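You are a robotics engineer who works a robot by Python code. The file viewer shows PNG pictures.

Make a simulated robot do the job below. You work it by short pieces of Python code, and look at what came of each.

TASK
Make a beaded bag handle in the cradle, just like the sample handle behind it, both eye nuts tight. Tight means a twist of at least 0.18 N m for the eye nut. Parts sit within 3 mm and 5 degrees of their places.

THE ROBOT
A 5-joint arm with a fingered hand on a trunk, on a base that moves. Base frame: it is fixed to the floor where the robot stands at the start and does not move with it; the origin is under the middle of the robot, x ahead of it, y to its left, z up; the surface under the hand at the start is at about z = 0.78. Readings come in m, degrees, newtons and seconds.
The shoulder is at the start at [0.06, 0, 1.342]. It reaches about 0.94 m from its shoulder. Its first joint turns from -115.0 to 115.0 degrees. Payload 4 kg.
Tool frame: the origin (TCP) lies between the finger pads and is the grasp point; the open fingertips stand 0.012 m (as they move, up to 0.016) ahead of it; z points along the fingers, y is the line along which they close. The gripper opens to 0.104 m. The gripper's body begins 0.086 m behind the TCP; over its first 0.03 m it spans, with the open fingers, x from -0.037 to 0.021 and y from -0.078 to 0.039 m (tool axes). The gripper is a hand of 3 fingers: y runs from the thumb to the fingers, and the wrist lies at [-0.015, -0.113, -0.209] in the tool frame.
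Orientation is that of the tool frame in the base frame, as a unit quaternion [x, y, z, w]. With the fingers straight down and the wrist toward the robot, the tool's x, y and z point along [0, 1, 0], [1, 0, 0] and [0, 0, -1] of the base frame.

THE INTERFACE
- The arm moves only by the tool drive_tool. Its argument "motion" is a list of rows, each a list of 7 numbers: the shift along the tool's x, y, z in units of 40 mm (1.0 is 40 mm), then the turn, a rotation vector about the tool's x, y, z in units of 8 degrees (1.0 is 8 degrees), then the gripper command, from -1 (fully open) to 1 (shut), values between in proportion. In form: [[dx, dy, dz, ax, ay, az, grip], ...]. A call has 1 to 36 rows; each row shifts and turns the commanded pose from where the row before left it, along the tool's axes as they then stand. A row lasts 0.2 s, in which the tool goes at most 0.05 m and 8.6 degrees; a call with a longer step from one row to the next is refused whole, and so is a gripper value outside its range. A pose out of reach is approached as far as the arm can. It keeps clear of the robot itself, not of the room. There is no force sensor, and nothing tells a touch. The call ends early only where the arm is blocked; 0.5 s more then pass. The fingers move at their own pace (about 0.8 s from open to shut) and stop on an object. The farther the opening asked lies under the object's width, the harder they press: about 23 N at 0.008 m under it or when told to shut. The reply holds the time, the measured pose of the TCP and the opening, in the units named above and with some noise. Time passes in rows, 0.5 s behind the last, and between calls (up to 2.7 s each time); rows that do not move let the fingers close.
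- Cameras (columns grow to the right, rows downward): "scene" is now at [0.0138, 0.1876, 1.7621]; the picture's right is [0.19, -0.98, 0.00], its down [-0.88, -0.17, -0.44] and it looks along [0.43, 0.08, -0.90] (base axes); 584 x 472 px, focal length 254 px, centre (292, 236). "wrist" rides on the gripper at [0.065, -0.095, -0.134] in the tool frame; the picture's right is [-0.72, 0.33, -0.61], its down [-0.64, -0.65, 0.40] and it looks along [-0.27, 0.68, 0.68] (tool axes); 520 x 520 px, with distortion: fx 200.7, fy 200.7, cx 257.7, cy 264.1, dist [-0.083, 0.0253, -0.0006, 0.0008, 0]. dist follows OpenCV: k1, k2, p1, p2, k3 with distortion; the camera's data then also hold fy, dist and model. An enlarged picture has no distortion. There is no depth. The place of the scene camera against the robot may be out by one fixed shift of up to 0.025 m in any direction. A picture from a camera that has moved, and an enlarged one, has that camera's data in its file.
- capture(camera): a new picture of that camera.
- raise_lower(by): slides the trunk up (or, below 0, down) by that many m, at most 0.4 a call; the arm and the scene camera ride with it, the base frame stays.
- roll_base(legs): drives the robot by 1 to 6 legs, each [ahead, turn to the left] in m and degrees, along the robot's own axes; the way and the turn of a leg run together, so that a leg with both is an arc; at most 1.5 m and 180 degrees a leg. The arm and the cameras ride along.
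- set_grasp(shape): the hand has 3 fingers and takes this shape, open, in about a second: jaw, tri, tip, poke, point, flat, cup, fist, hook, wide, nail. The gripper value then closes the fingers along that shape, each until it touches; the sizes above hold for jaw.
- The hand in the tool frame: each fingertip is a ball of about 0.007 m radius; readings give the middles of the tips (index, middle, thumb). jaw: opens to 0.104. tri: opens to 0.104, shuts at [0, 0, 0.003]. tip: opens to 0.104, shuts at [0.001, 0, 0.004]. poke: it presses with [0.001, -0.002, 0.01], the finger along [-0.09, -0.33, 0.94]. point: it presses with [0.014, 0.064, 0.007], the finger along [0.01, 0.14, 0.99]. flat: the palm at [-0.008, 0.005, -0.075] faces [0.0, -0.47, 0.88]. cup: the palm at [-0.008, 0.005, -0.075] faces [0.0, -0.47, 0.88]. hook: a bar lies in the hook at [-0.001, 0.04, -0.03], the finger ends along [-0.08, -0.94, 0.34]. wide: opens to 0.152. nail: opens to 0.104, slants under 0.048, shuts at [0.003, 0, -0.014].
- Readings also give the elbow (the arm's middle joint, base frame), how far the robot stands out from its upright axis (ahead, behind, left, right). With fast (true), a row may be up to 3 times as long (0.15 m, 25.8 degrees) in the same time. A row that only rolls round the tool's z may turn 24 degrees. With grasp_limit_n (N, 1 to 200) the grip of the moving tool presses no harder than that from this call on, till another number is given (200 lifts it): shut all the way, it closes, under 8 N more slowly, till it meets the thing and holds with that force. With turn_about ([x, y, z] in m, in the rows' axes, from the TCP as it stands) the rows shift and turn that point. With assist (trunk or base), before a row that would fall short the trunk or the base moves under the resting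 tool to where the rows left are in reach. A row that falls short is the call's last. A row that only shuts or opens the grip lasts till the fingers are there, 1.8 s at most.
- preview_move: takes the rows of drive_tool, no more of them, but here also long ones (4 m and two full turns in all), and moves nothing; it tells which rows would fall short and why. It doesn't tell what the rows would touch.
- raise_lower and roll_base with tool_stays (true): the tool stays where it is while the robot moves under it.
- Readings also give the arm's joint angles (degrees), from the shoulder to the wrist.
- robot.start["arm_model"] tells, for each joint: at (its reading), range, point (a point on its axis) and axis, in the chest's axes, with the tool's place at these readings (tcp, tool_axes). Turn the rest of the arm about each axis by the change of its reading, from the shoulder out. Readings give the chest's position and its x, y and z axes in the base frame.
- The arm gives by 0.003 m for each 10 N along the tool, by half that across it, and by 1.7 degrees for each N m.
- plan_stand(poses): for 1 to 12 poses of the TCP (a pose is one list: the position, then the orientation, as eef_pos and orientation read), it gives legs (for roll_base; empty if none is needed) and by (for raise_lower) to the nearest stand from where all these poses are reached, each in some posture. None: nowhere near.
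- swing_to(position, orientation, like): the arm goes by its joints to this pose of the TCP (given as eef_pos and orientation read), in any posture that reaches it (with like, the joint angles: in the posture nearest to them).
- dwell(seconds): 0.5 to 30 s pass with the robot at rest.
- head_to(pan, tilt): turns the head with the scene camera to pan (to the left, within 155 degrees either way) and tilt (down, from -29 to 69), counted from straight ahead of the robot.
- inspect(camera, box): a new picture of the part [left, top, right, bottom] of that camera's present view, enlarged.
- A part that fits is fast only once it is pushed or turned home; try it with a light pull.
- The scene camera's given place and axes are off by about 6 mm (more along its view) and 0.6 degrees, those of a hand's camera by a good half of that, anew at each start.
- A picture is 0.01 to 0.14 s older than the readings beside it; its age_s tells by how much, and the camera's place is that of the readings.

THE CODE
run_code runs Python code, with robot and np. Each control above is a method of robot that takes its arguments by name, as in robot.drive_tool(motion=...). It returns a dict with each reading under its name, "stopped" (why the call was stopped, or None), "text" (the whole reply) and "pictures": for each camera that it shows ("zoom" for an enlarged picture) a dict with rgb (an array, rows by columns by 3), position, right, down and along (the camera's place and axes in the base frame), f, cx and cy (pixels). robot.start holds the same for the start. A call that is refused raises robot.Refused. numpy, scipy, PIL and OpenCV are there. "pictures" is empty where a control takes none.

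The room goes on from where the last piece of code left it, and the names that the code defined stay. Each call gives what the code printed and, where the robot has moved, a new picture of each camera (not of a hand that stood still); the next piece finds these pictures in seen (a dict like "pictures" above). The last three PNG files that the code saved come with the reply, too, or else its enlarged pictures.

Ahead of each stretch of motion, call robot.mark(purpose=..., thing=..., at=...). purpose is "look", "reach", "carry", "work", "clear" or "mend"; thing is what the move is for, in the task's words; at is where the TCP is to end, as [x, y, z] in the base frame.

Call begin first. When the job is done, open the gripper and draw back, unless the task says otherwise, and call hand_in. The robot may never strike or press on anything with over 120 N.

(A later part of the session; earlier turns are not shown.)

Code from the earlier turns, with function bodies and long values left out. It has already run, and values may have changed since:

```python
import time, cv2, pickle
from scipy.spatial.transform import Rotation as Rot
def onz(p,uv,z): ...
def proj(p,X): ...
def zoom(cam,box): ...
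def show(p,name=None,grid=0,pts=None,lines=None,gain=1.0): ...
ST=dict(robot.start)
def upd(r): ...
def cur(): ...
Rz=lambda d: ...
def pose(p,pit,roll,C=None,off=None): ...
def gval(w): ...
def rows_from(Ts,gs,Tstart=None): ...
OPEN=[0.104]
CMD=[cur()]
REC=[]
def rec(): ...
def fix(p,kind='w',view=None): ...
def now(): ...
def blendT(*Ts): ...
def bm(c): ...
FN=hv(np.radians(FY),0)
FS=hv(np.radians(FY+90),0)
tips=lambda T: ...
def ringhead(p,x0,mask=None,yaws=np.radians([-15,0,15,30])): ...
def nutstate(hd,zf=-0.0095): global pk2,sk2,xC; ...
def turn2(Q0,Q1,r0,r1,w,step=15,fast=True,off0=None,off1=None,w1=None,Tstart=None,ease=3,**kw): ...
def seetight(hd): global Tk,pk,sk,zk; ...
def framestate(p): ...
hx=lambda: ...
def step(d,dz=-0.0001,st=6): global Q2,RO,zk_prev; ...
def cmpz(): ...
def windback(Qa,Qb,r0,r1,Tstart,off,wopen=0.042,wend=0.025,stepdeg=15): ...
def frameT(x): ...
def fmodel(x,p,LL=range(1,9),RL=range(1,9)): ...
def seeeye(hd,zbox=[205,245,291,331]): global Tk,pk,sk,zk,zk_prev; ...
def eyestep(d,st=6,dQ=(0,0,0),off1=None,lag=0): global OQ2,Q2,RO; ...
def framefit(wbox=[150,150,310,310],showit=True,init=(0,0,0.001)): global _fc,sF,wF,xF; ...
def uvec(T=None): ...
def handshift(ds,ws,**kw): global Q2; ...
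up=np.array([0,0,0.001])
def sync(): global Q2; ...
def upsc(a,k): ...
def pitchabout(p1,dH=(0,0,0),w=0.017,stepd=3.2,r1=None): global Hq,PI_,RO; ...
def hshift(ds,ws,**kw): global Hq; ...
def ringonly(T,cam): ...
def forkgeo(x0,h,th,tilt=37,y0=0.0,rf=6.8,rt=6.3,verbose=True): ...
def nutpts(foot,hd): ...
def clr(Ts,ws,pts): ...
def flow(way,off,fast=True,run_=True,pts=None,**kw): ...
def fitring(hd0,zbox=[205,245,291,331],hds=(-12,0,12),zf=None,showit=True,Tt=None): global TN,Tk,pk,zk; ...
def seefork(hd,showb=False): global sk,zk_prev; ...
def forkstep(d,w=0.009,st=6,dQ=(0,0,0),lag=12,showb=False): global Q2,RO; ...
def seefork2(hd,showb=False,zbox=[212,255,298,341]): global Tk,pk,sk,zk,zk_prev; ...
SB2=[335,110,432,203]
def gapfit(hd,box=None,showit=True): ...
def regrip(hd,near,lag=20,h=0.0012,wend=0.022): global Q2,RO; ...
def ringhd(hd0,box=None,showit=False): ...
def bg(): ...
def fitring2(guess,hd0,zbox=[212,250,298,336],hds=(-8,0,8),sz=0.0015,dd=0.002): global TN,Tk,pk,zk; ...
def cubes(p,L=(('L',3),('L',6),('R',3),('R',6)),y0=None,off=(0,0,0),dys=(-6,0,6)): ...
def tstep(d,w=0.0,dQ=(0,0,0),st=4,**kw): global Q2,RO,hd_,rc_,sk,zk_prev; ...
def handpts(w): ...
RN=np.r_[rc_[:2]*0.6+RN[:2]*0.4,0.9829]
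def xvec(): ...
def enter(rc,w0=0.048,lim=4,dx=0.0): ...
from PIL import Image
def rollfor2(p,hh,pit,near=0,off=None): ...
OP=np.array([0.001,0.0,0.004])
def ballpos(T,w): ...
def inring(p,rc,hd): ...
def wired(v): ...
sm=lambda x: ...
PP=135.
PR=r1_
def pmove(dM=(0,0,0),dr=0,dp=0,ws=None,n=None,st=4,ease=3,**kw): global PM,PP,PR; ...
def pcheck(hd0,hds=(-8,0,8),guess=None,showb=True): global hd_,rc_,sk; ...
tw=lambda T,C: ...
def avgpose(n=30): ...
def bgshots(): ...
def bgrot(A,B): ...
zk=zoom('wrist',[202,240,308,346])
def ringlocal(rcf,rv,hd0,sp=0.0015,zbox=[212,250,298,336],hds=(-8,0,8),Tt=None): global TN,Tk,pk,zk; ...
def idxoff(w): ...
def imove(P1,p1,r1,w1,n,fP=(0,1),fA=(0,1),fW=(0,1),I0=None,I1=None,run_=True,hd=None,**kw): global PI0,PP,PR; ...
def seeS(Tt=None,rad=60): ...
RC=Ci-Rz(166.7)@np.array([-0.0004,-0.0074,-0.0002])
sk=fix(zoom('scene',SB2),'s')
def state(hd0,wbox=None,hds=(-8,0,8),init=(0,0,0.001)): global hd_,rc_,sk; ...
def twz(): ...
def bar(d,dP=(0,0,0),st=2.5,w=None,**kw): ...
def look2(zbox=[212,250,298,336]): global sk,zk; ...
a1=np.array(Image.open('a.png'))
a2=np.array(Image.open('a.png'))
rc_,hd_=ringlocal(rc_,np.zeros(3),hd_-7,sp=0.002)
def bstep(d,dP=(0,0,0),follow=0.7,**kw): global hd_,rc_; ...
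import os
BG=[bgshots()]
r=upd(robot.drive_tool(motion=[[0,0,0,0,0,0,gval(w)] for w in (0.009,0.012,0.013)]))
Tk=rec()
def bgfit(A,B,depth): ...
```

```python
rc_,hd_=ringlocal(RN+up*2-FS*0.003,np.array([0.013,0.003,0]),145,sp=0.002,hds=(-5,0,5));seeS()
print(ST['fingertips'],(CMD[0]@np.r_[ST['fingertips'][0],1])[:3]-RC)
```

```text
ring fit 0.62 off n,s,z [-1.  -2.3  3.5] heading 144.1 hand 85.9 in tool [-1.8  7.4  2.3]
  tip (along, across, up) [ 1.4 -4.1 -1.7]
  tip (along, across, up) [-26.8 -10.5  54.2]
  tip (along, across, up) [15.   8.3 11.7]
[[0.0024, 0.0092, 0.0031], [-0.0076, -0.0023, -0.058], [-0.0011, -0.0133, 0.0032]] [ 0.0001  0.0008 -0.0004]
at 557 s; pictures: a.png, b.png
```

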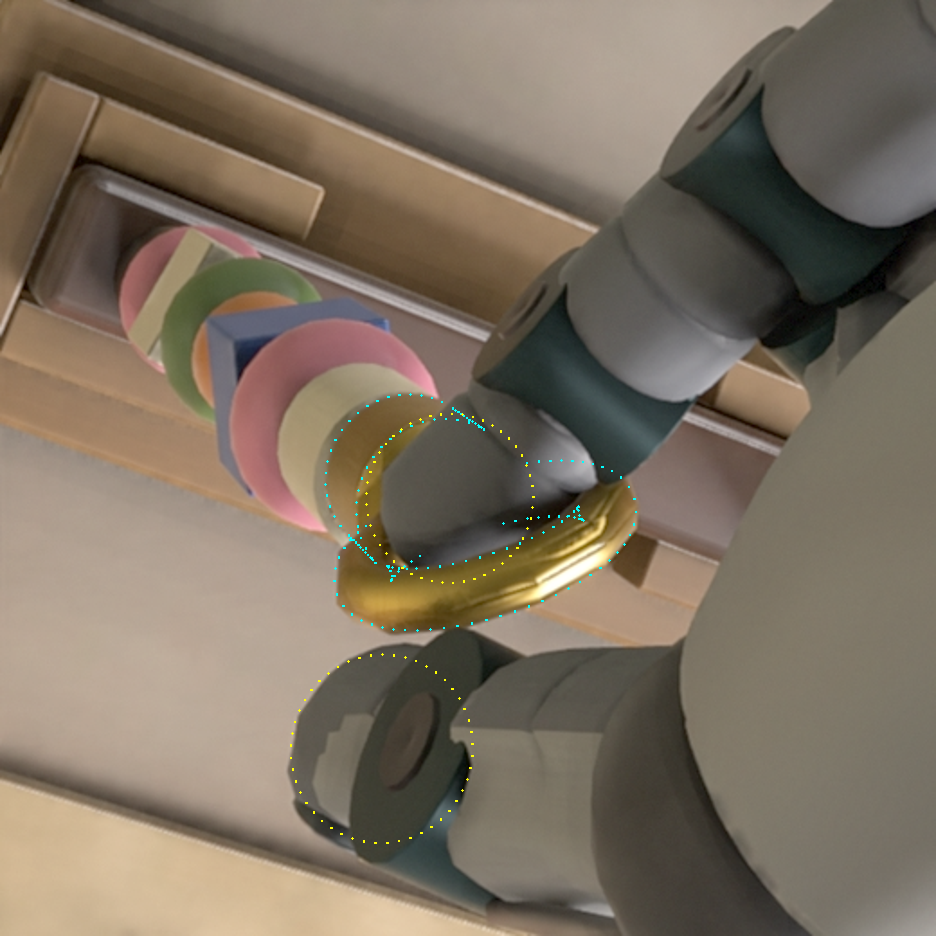

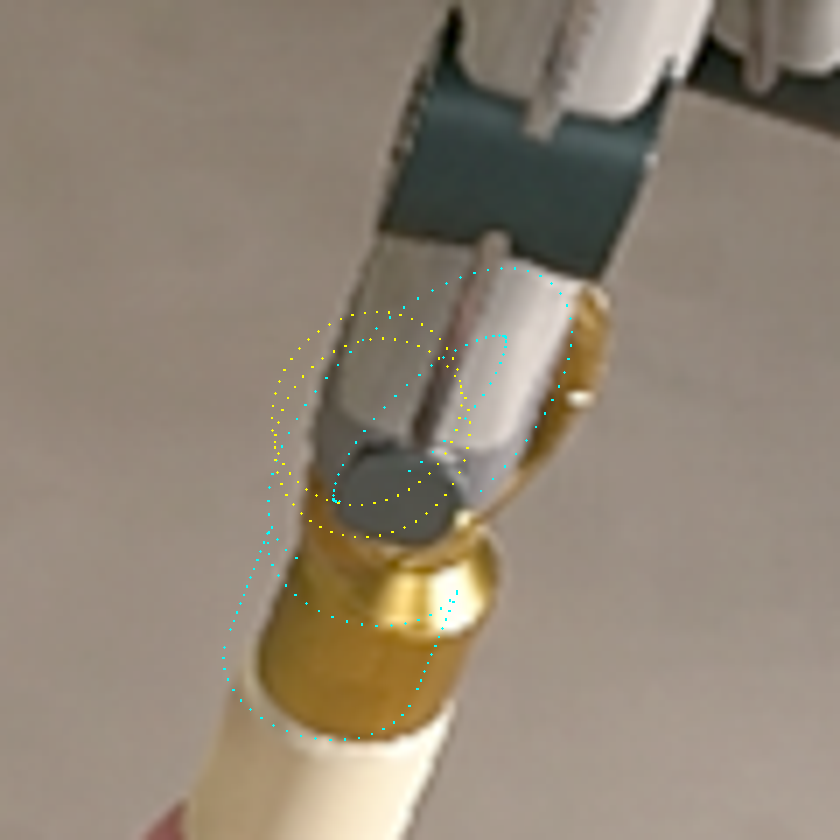

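```python
def ipath(W_,n,w=None,I=None,run_=True,**kw):
    """W_: function of t giving (index ball place, pitch, roll, opening)"""
    global PP,PR
    I=np.array(ST['fingertips'][0]) if I is None else I;Ts=[];ws=[]
    for t in np.linspace(0,1,n+1)[1:]:
        P,p_,r_,w_=W_(t);T,q,ok=pose(P,p_,r_,off=I(t) if callable(I) else I);assert ok;Ts.append(T);ws.append(w_)
    rows=rows_from(Ts,[gval(w) for w in ws],CMD[0]);tx=robot.preview_move(motion=rows)['text'];assert tx.startswith('every row is in reach'),tx
    if not run_: print(np.abs(rows).max(0).round(2));return Ts
    r=upd(robot.drive_tool(motion=rows,**kw));CMD[0]=Ts[-1];PP,PR=p_,r_;OPEN[0]=ws[-1];Tk=rec()
    print('t',r['t'],r['stopped'],'open',r['opening'],r['joint angles'],'tips',(np.array(r['fingertips'])[[0,2]]*1e3).round(1).tolist(),'cam-cmd',((Tk[:3,3]-Ts[-1][:3,3])*1e3).round(1),'eef-cmd',((np.array(r['eef_pos'])-Ts[-1][:3,3])*1e3).round(1),'hx',round(hx(),1));return r
fs=lambda t,a,b:sm((t-a)/(b-a))
Pa=(CMD[0]@np.r_[ST['fingertips'][0],1])[:3];ra=PR;lag_=14;rb=rollfor2(RC,144.1-90-lag_,180,near=-20,off=np.array(ST['fingertips'][0]));uu=Rz(144.1-lag_+90)@np.array([1,0,0])
Pb=RC-up*0.7-uu*0.002;Pc=RC+uu*0.007-up*1.4;print(ra,rb,(Pb-Pa)*1e3)
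robot.mark(purpose='work',thing='left eye nut',at=RN.round(4).tolist())
ipath(lambda t:(Pa+(Pb-Pa)*fs(t,0.1,0.6)+(Pc-Pb)*fs(t,0.55,1),180,ra+(rb-ra)*fs(t,0,0.7),0.013),14);twz()
sk=fix(zoom('scene',SB2),'s');framestate(sk)
rc_,hd_=ringlocal(RN+up*1,np.zeros(3),144,sp=0.002,hds=(-5,0,5));seeS()
```

```text
23.161029278283877 -18.91059089748274 [ 1.4693  0.4935 -0.3381]
t 560.4 None open 0.0113 [-6.6, 34.8, 0.0, 80.3, 0.0, 64.5, -19.2] tips [[2.7, 10.7, 3.2], [-1.1, -13.3, 3.2]] cam-cmd [1.5 0.9 1.5] eef-cmd [ 0.1 -0.6  1.9] hx 129.9
lag about z (cam, eef, joints) [0.28, 0.32, 0.26] mean 0.29 roll cmd-read 0.29
frame (right, down mm) L1: [ 2.8 -0.4] L5: [2.8 1.7] R1: [1.7 1.3] R5: [2.5 2. ]
ring fit 0.53 off n,s,z [-0.8 -1.5  1.1] heading 145.0 hand 129.9 in tool [ 0.4 12.7  2.5]
  tip (along, across, up) [2.7 1.3 0.6]
  tip (along, across, up) [-13.7 -21.   57.6]
  tip (along, across, up) [ 4.1 21.  14.8]
at 560 s; pictures: scene, wrist, a.png, b.png
```

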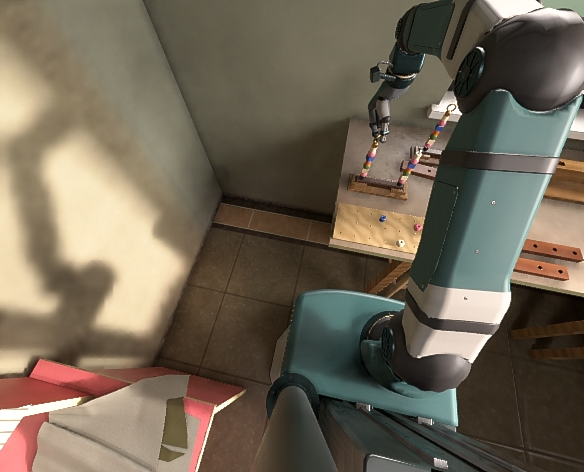

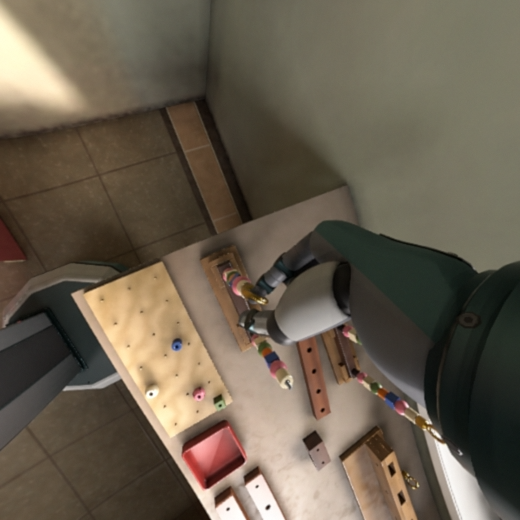

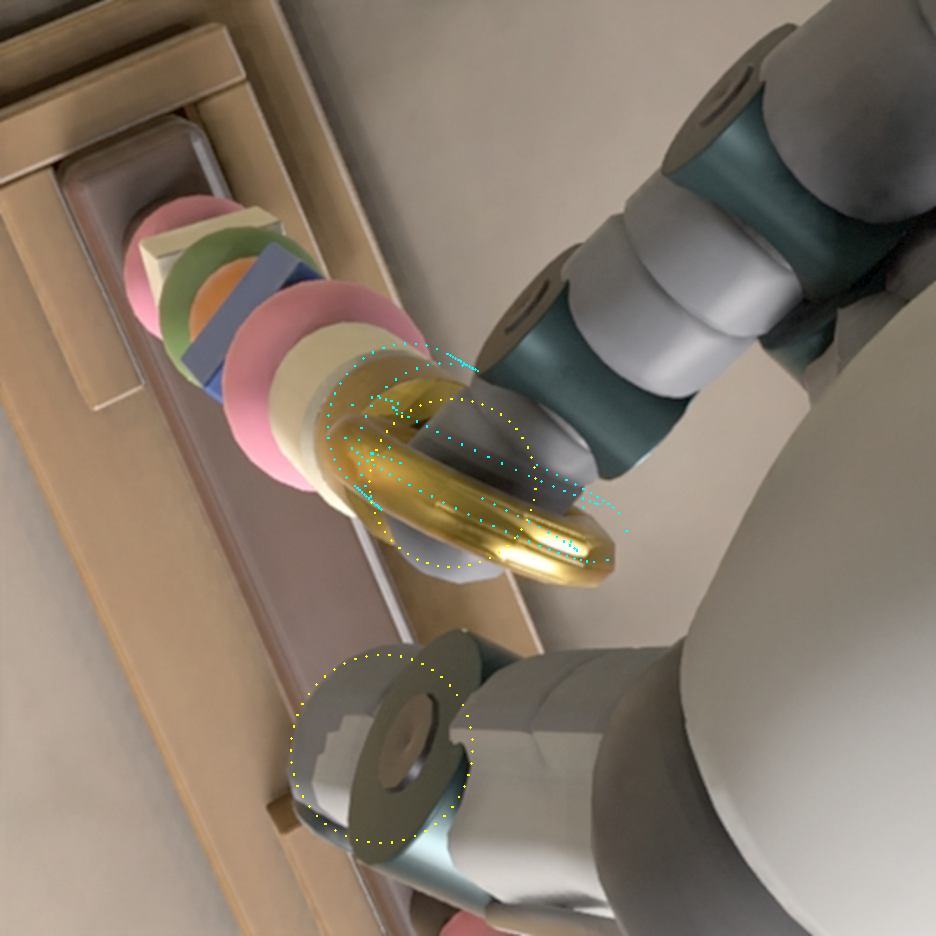

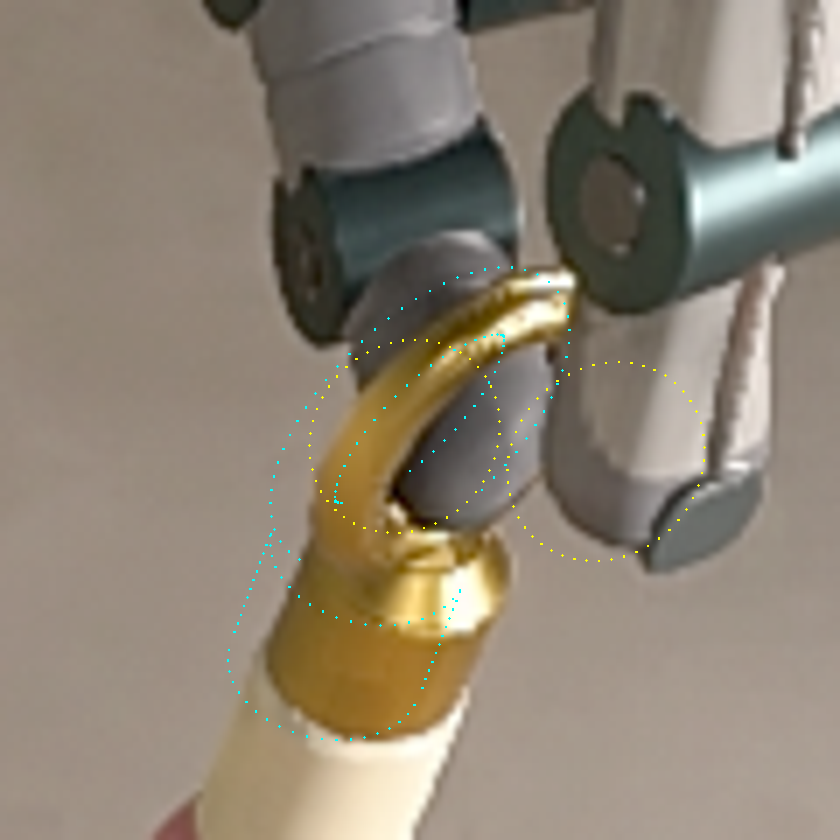

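```python
rc_,hd_=ringlocal(RN+up*1.5-FS*0.003-FN*0.002,np.array([0.013,-0.004,0]),145,sp=0.002,hds=(-4,0,4));seeS()
Bi=tips(Tk)[0];print('ball - RN (n,s,z)',((Bi-RN)@np.c_[FN,FS,[0,0,1]]*1e3).round(1),'est-cmd',((Tk[:3,3]-CMD[0][:3,3])*1e3).round(1))
for R_ in REC[-12:]: print([((R_[k][:3,3]-R_['cmd'][:3,3])*1e3).round(1).tolist() for k in('cam','eef','fk')])
```

```text
ring fit 0.67 off n,s,z [-2.9 -1.9  3.5] heading 146.0 hand 129.9 in tool [1.  9.5 1.9]
  tip (along, across, up) [ 1.6 -0.6 -1.8]
  tip (along, across, up) [-14.8 -23.8  54.9]
  tip (along, across, up) [ 3.4 18.7 12.8]
ball - RN (n,s,z) [-3.5 -0.3  1.7] est-cmd [1.2 0.6 1.3]
[[0.0, 0.9, -0.3], [-1.6, 0.3, -1.3], [-2.9, -0.4, -2.1]]
[[1.6, -0.3, -0.2], [-1.1, -1.2, -1.5], [-1.4, -1.8, -1.5]]
[[-0.7, -1.6, -1.8], [-1.2, -0.9, -1.7], [-2.5, -1.3, -2.2]]
[[-0.4, -2.2, -2.0], [-1.8, -0.5, -1.8], [-1.7, -2.1, -2.0]]
[[-0.6, -1.8, -1.8], [-1.6, -2.6, -0.1], [-2.2, -2.7, -1.9]]
[[-0.4, -0.8, -2.0], [-1.0, -1.0, -1.8], [-2.1, -2.3, -1.9]]
[[1.5, -1.9, -1.2], [-1.4, -3.1, -0.9], [-1.7, -2.8, -1.6]]
[[1.7, -2.4, -1.4], [-1.5, -3.5, -1.0], [-1.8, -2.7, -1.5]]
[[2.1, -2.4, -1.4], [-1.4, -3.1, -2.0], [-1.5, -2.5, -2.1]]
[[1.4, -1.5, 0.1], [0.3, -3.1, -0.8], [-1.0, -3.0, -1.4]]
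[[0.9, -1.2, -0.9], [-0.5, -1.4, 0.0], [-1.2, -1.6, -0.7]]
[[1.5, 0.9, 1.5], [0.1, -0.6, 1.9], [0.7, -0.6, 2.2]]
at 560 s; pictures: a.png, b.png
```

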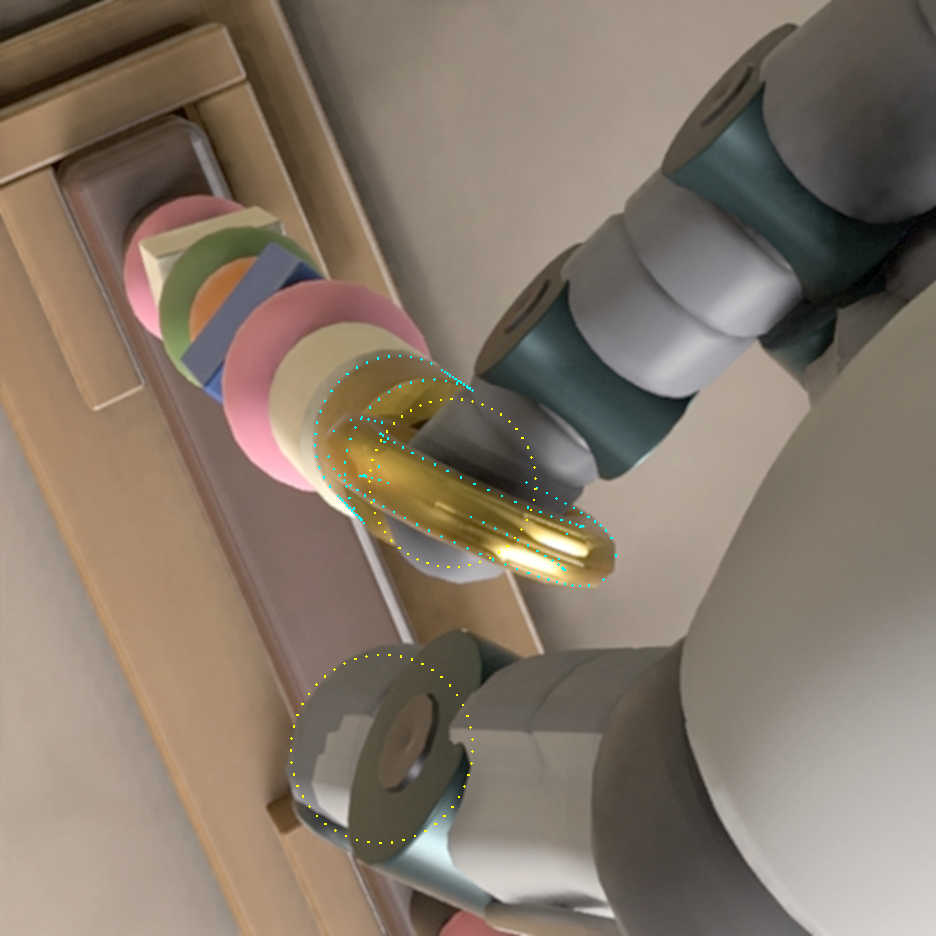

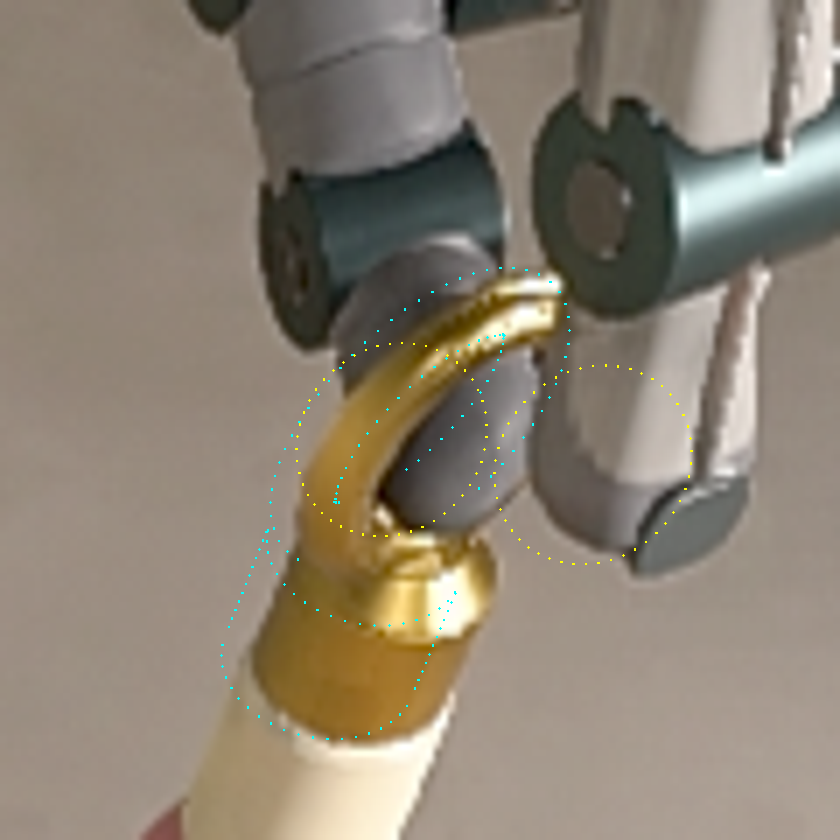

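```python
Pa=(CMD[0]@np.r_[ST['fingertips'][0],1])[:3];ra=PR
ipath(lambda t:(Pa-up*2.5*fs(t,0,0.5)+(FN*-0.0036+FS*-0.0022)*fs(t,0.35,1),180,ra,0.013),6);twz()
sk=fix(zoom('scene',SB2),'s');framestate(sk)
rc_,hd_=ringlocal(RN+up*1-FS*0.001-FN*0.001,np.zeros(3),145,sp=0.002,hds=(-4,0,4));seeS()
```

```text
t 562.1 None open 0.012 [-6.5, 34.3, 0.0, 81.2, 0.0, 64.1, -19.0] tips [[2.7, 10.7, 3.2], [-1.1, -13.3, 3.2]] cam-cmd [2.2 3.4 4.6] eef-cmd [0.2 1.4 3.8] hx 129.7
lag about z (cam, eef, joints) [0.13, 0.08, 0.11] mean 0.11 roll cmd-read 0.09
frame (right, down mm) L1: [2.9 0.1] L5: [2.9 2.9] R1: [2.1 1.6] R5: [2.6 3.4]
ring fit 0.53 off n,s,z [-0.8 -1.1  1.1] heading 148.2 hand 129.7 in tool [ 0.2 14.8  0.6]
  tip (along, across, up) [3.9 3.8 0.4]
  tip (along, across, up) [-13.9 -17.7  57.3]
  tip (along, across, up) [ 6.4 23.3 14.7]
at 562 s; pictures: scene, wrist, a.png, b.png
```

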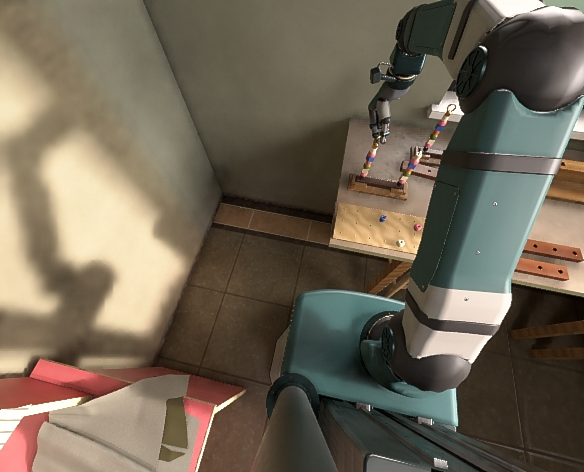

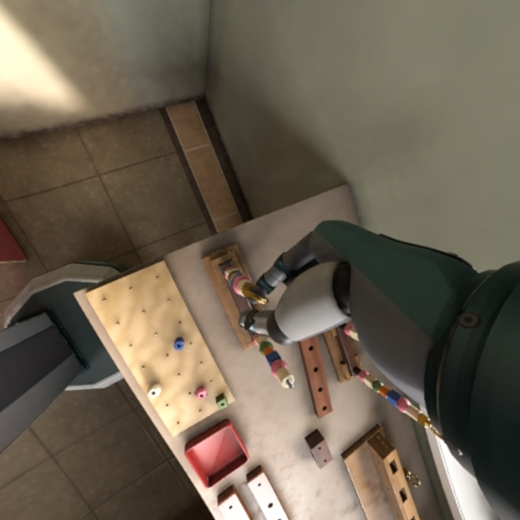

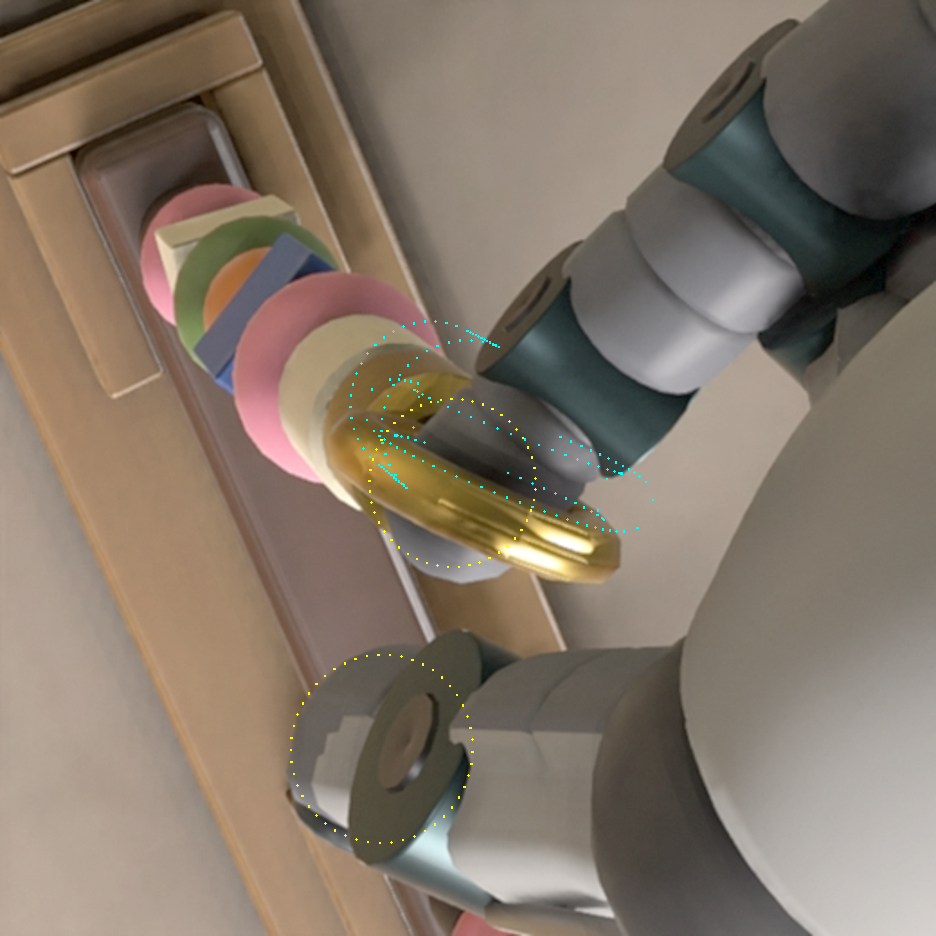

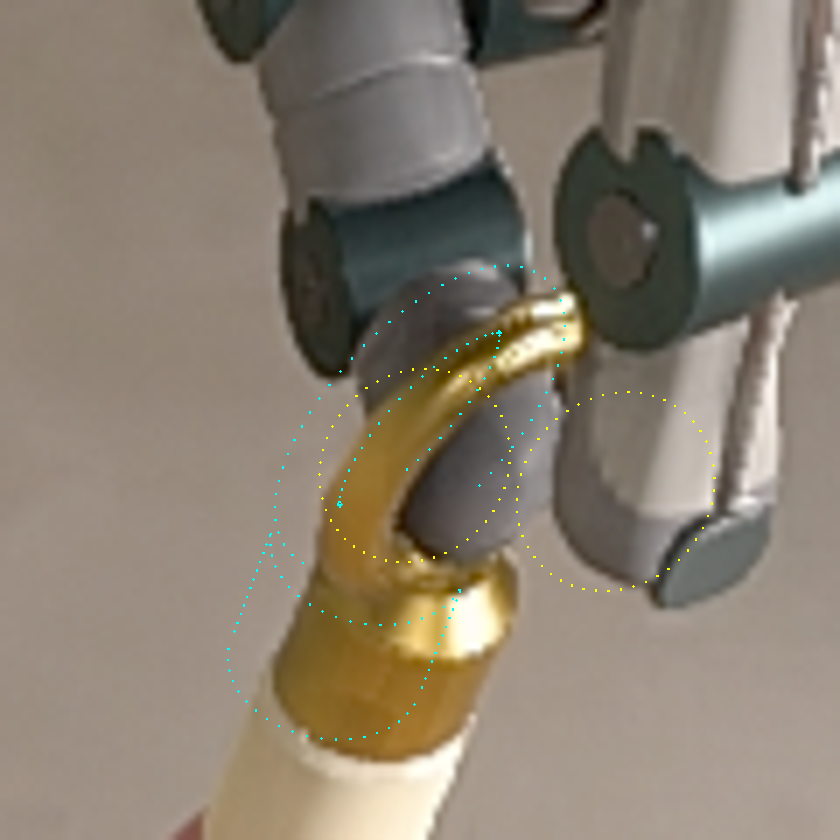

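```python
def resync():
    Tn=blendT(now(),cur(),REC[-1]['fk']);P=(Tn@np.r_[OP,1])[:3];old=(CMD[0]@np.r_[OP,1])[:3];print('resync by',((P-old)*1e3).round(1));CMD[0]=pose(P,PP,PR,off=OP)[0];rec()
resync()
Pa=(CMD[0]@np.r_[ST['fingertips'][0],1])[:3];ra=PR
ipath(lambda t:(Pa+up*1.5*fs(t,0,0.4)+(FN*-0.0018+FS*-0.0009)*fs(t,0.5,1),180,ra,0.013),5);twz()
sk=fix(zoom('scene',SB2),'s');framestate(sk)
rc_,hd_=ringlocal(RN+up*2-FS*0.001-FN*0.002,np.zeros(3),145,sp=0.003,hds=(-4,0,4));seeS()
```

```text
resync by [1.1 1.9 4.3]
t 563.6 None open 0.0101 [-6.5, 33.9, 0.0, 81.6, 0.0, 64.2, -19.1] tips [[2.4, 10.9, 3.6], [-1.1, -13.3, 3.2]] cam-cmd [ 1.8  0.4 -0.3] eef-cmd [-0.5  0.1 -1.7] hx 129.8
lag about z (cam, eef, joints) [-0.06, 0.05, 0.17] mean 0.05 roll cmd-read 0.19
frame (right, down mm) L1: [2.9 0.1] L5: [3.1 3. ] R1: [1.9 1.8] R5: [2.9 3.2]
ring fit 0.5 off n,s,z [-2.9 -3.6 -2.4] heading 146.6 hand 129.8 in tool [-0.5 17.1  5.9]
  tip (along, across, up) [3.8 2.6 5.5]
  tip (along, across, up) [-13.2 -19.2  63. ]
  tip (along, across, up) [ 6.1 22.1 20.2]
at 564 s; pictures: scene, wrist, a.png, b.png
```

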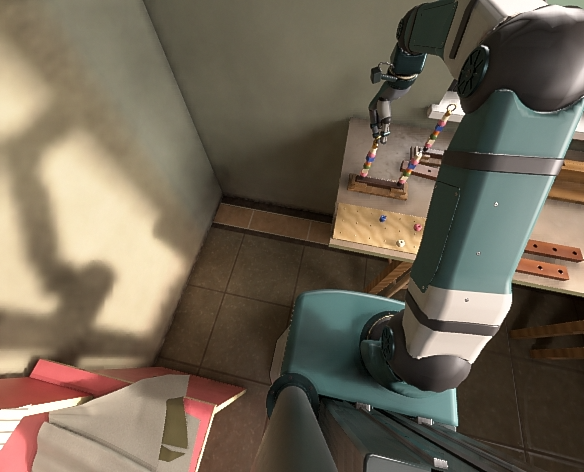

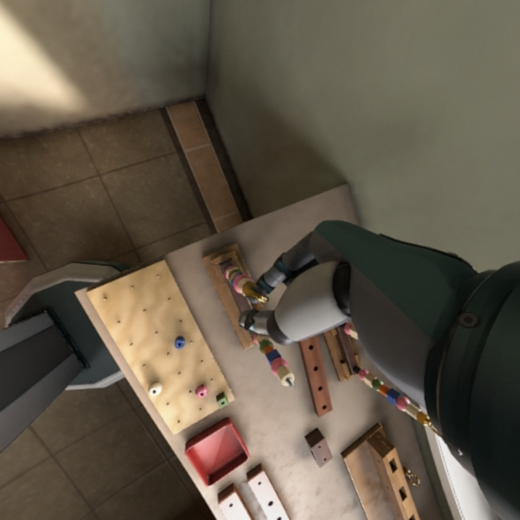

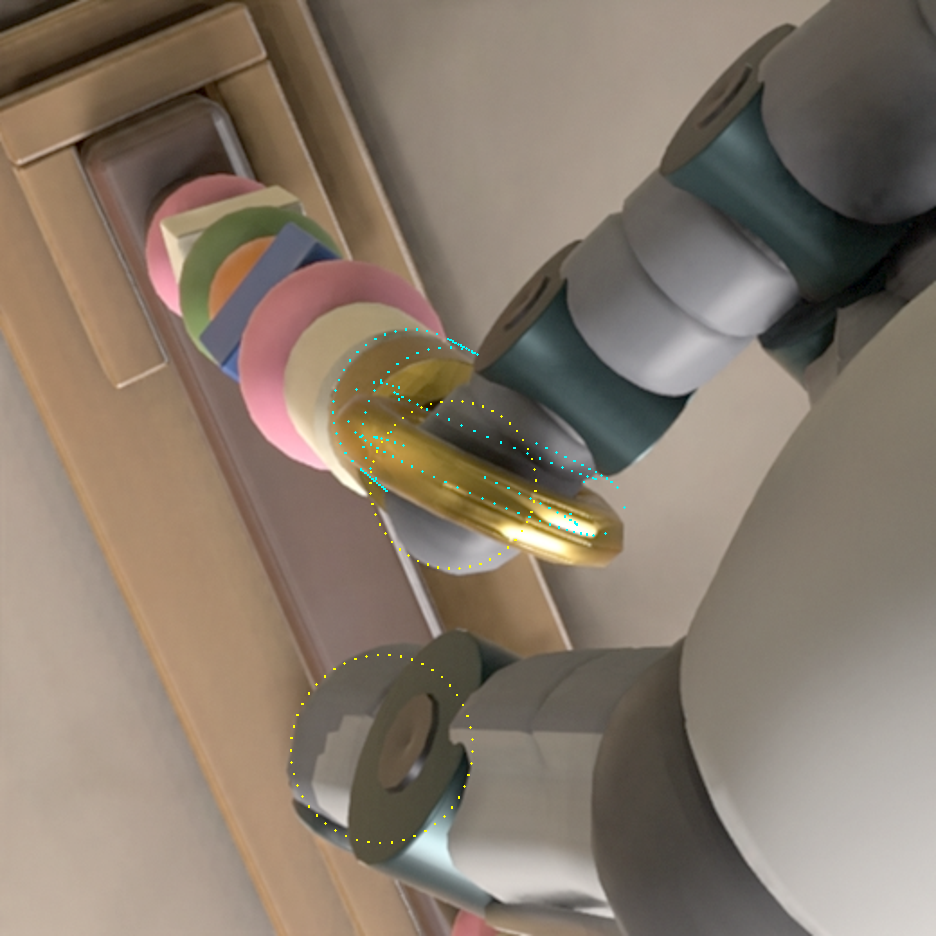

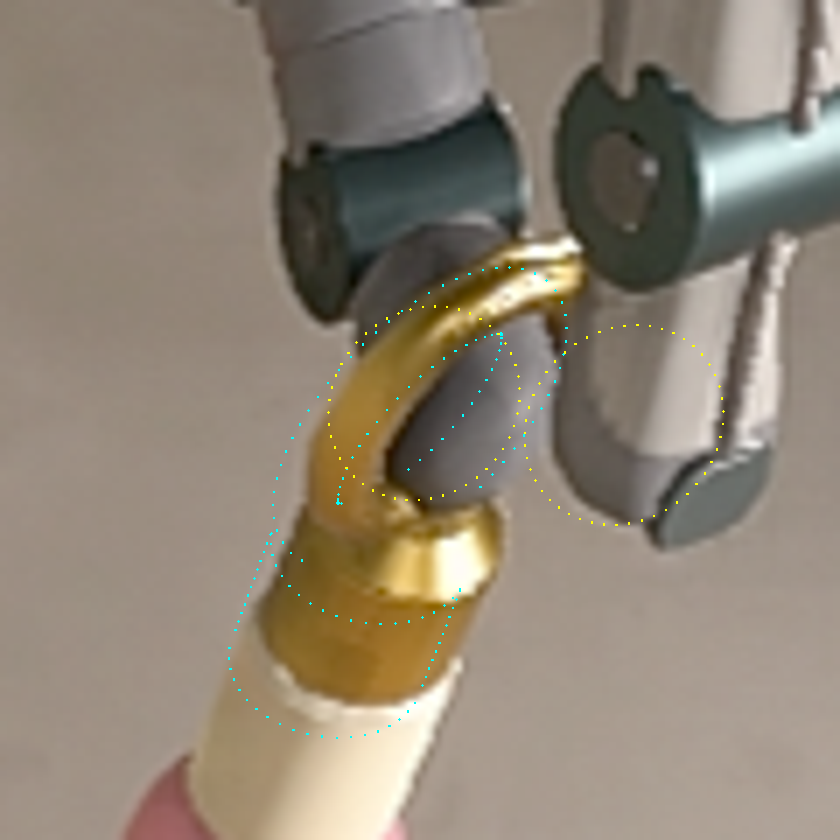

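```python
I0=np.array(ST['fingertips'][0]);I1=np.array([0.0018,0.0062,0.0031]);Pa=(CMD[0]@np.r_[I0,1])[:3];ra=PR;dP=FN*0.004+FS*0.002-up*0.6
ipath(lambda t:(Pa+dP*fs(t,0,0.6),180,ra+22*fs(t,0.4,1),0.013*(1-fs(t,0.0,0.55))),10,I=lambda t:I0+(I1-I0)*fs(t,0.05,0.5));twz();look2()
a2=np.array(Image.open('a.png'));rc_,hd_=ringlocal(RN+up*2-FS*0.001-FN*0.001,np.zeros(3),145,sp=0.002,hds=(-4,0,4));print('lag',round((hd_-hx())%180,1));os.replace('a.png','c.png');show(a2,'a')
```

```text
t 566.1 None open 0.0062 [-5.2, 34.7, 0.0, 81.8, 0.0, 63.6, 2.9] tips [[3.2, 0.3, -0.7], [-4.4, -0.5, -2.2]] cam-cmd [-0.2 -4.1 -5.5] eef-cmd [-2.2 -3.4 -5.9] hx 106.7
lag about z (cam, eef, joints) [-0.17, -0.11, -0.07] mean -0.12 roll cmd-read 0.19
frame (right, down mm) L1: [ 2.6 -1.8] L5: [ 3.5 -0. ] R1: [1.3 1.1] R5: [2.9 1.7]
ring fit 0.54 off n,s,z [-1.2 -2.1  5.8] heading 145.9 hand 106.7 in tool [ 2.9  5.4 -5.5]
  tip (along, across, up) [ 4.7  5.2 -0.7]
  tip (along, across, up) [-24.9 -11.9  46.5]
  tip (along, across, up) [-1.4  9.8  0.9]
lag 39.2
at 566 s; pictures: scene, wrist, c.png, a.png
```

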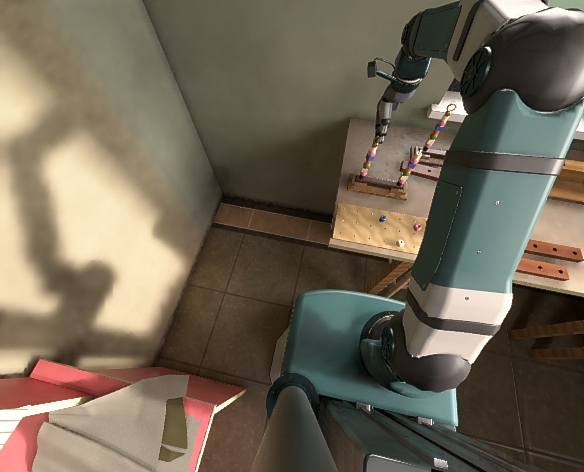

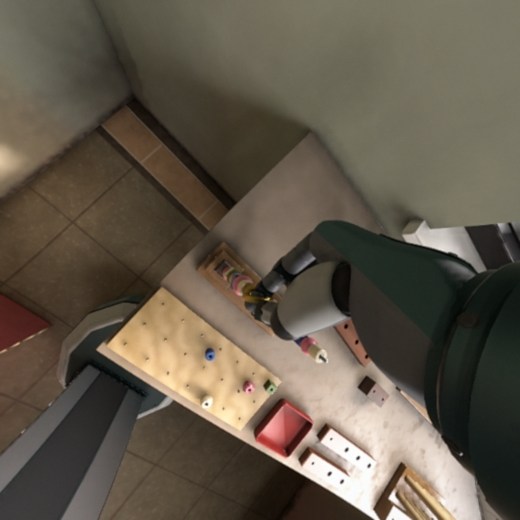

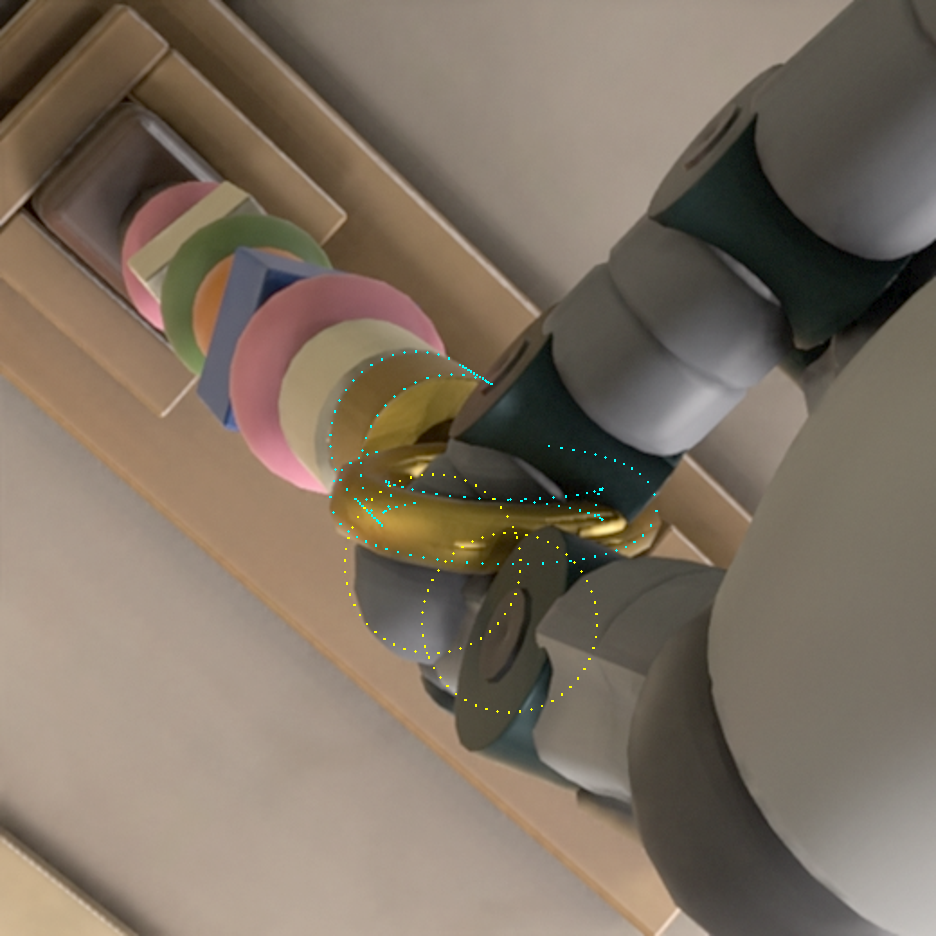

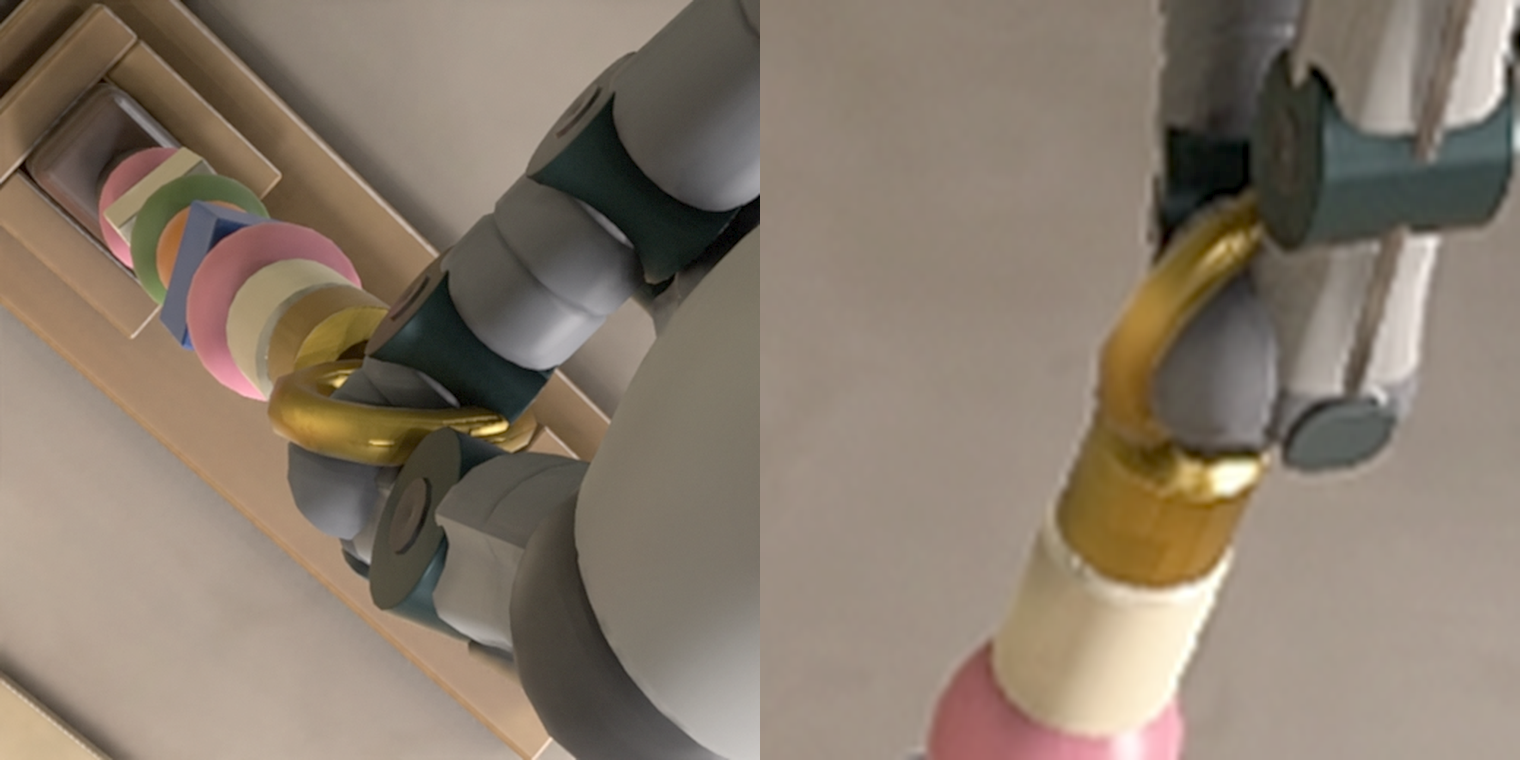

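```python
bstep(7,FS*0.0025+FN*0.001-up*1.5,follow=0.5)
```

```text
t 567.4 None open 0.0049 [-5.0, 34.5, 0.0, 82.3, 0.0, 63.3, 9.8] tips [[3.2, 0.3, -0.7], [-4.7, 0.6, -1.4]] cam-cmd [ 0.1 -3.  -4.9] eef-cmd [-2.5 -4.  -6. ] hx 99.6
lag about z (cam, eef, joints) [-0.02, -0.04, -0.09] mean -0.05 roll cmd-read 0.29
frame (right, down mm) L1: [ 1.3 -0. ] L5: [1.9 0.8] R1: [1.1 1. ] R5: [1.7 1.6]
ring fit 0.56 off n,s,z [-0.3 -2.6  8.2] heading 145.3 hand 99.6 in tool [ 0.1  3.1 -8.2]
  tip (along, across, up) [ 7.   2.5 -4.3]
  tip (along, across, up) [-24.6 -12.1  44.4]
  tip (along, across, up) [ 1.   7.7 -3.9]
lag 45.7
at 567 s; pictures: scene, wrist, c.png, a.png
```

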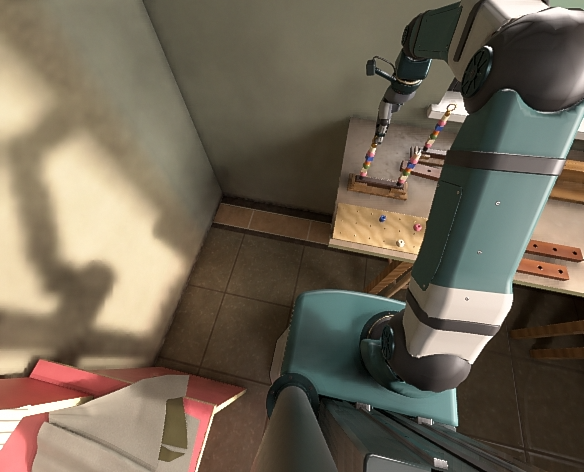

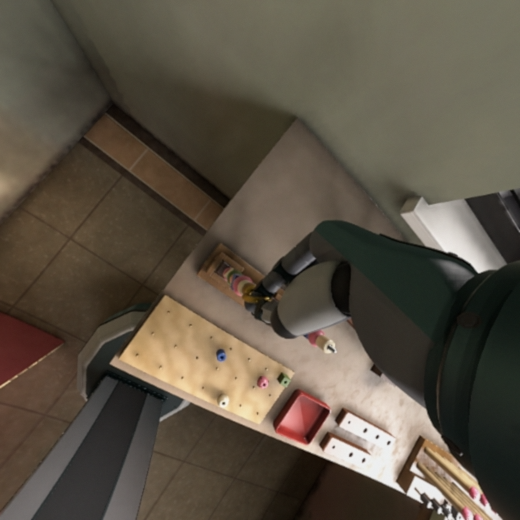

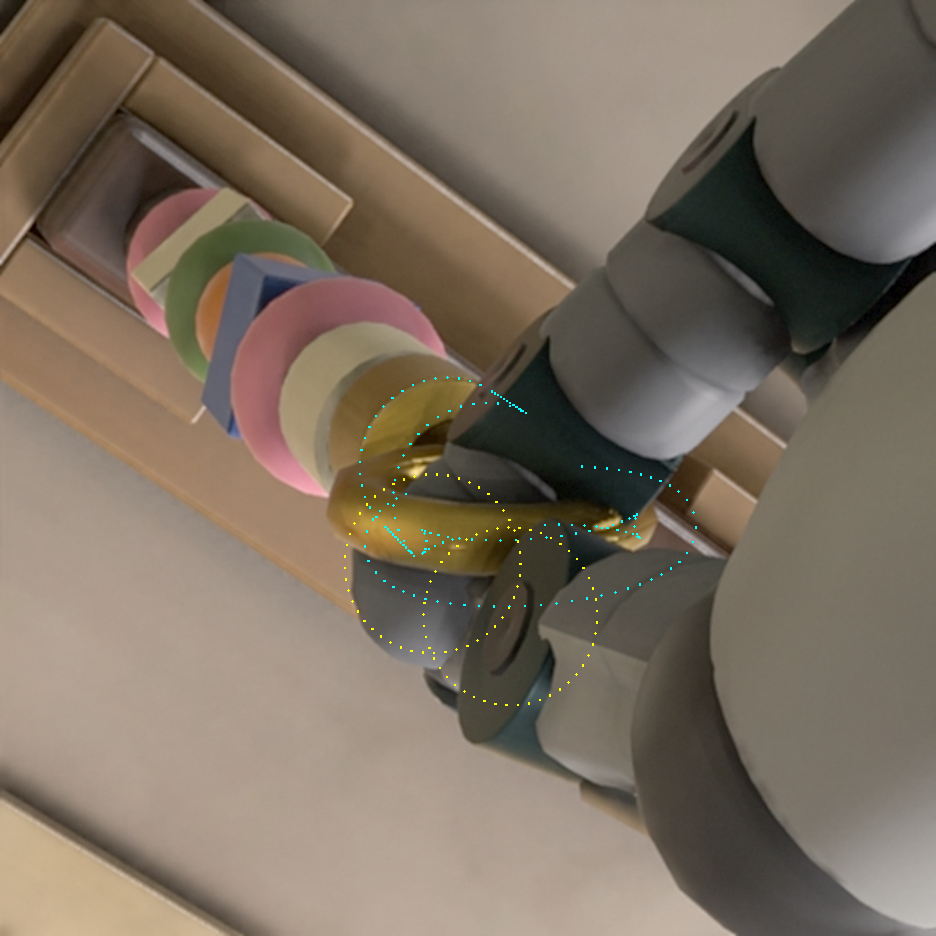

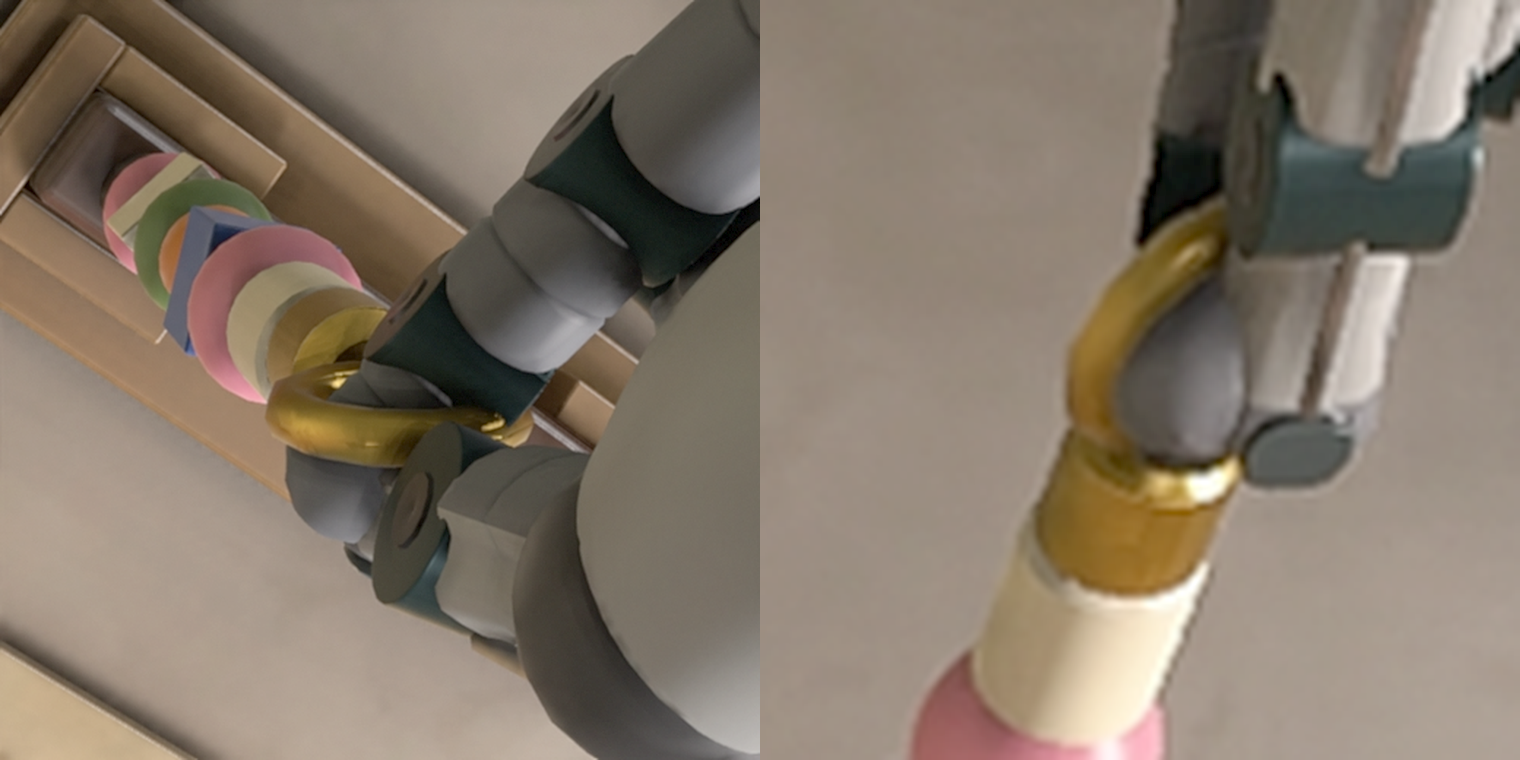

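```python
def ringdir(hd0,g=None):
    global rc_,hd_
    g=RN+up*2.3 if g is None else g
    rc_,hd_=ringlocal(g,np.zeros(3),hd0,sp=0.0012,hds=(-5,0,5));print('lag',round((hd_-hx())%180,1))
ringdir(142);print(cubes(sk,L=(('L',3),('L',6)),y0=(3,-48)))
```

```text
ring fit 0.57 off n,s,z [-0.1 -0.8  0.9] heading 142.6 hand 99.6 in tool [ 2.   7.7 -2.4]
  tip (along, across, up) [5.6 4.2 3.1]
  tip (along, across, up) [-25.5 -11.1  51.8]
  tip (along, across, up) [-0.6  9.1  3.4]
lag 43.0
 L 3 fit 0.79 off [ 1.3 -1.2  0.7] yaw 2.5
 L 6 fit 0.88 off [ 0.7 -1.9 -0.2] yaw -52.7
[np.float64(2.5210541804738833), np.float64(-52.68974344757106)]
at 567 s; pictures: a.png
```

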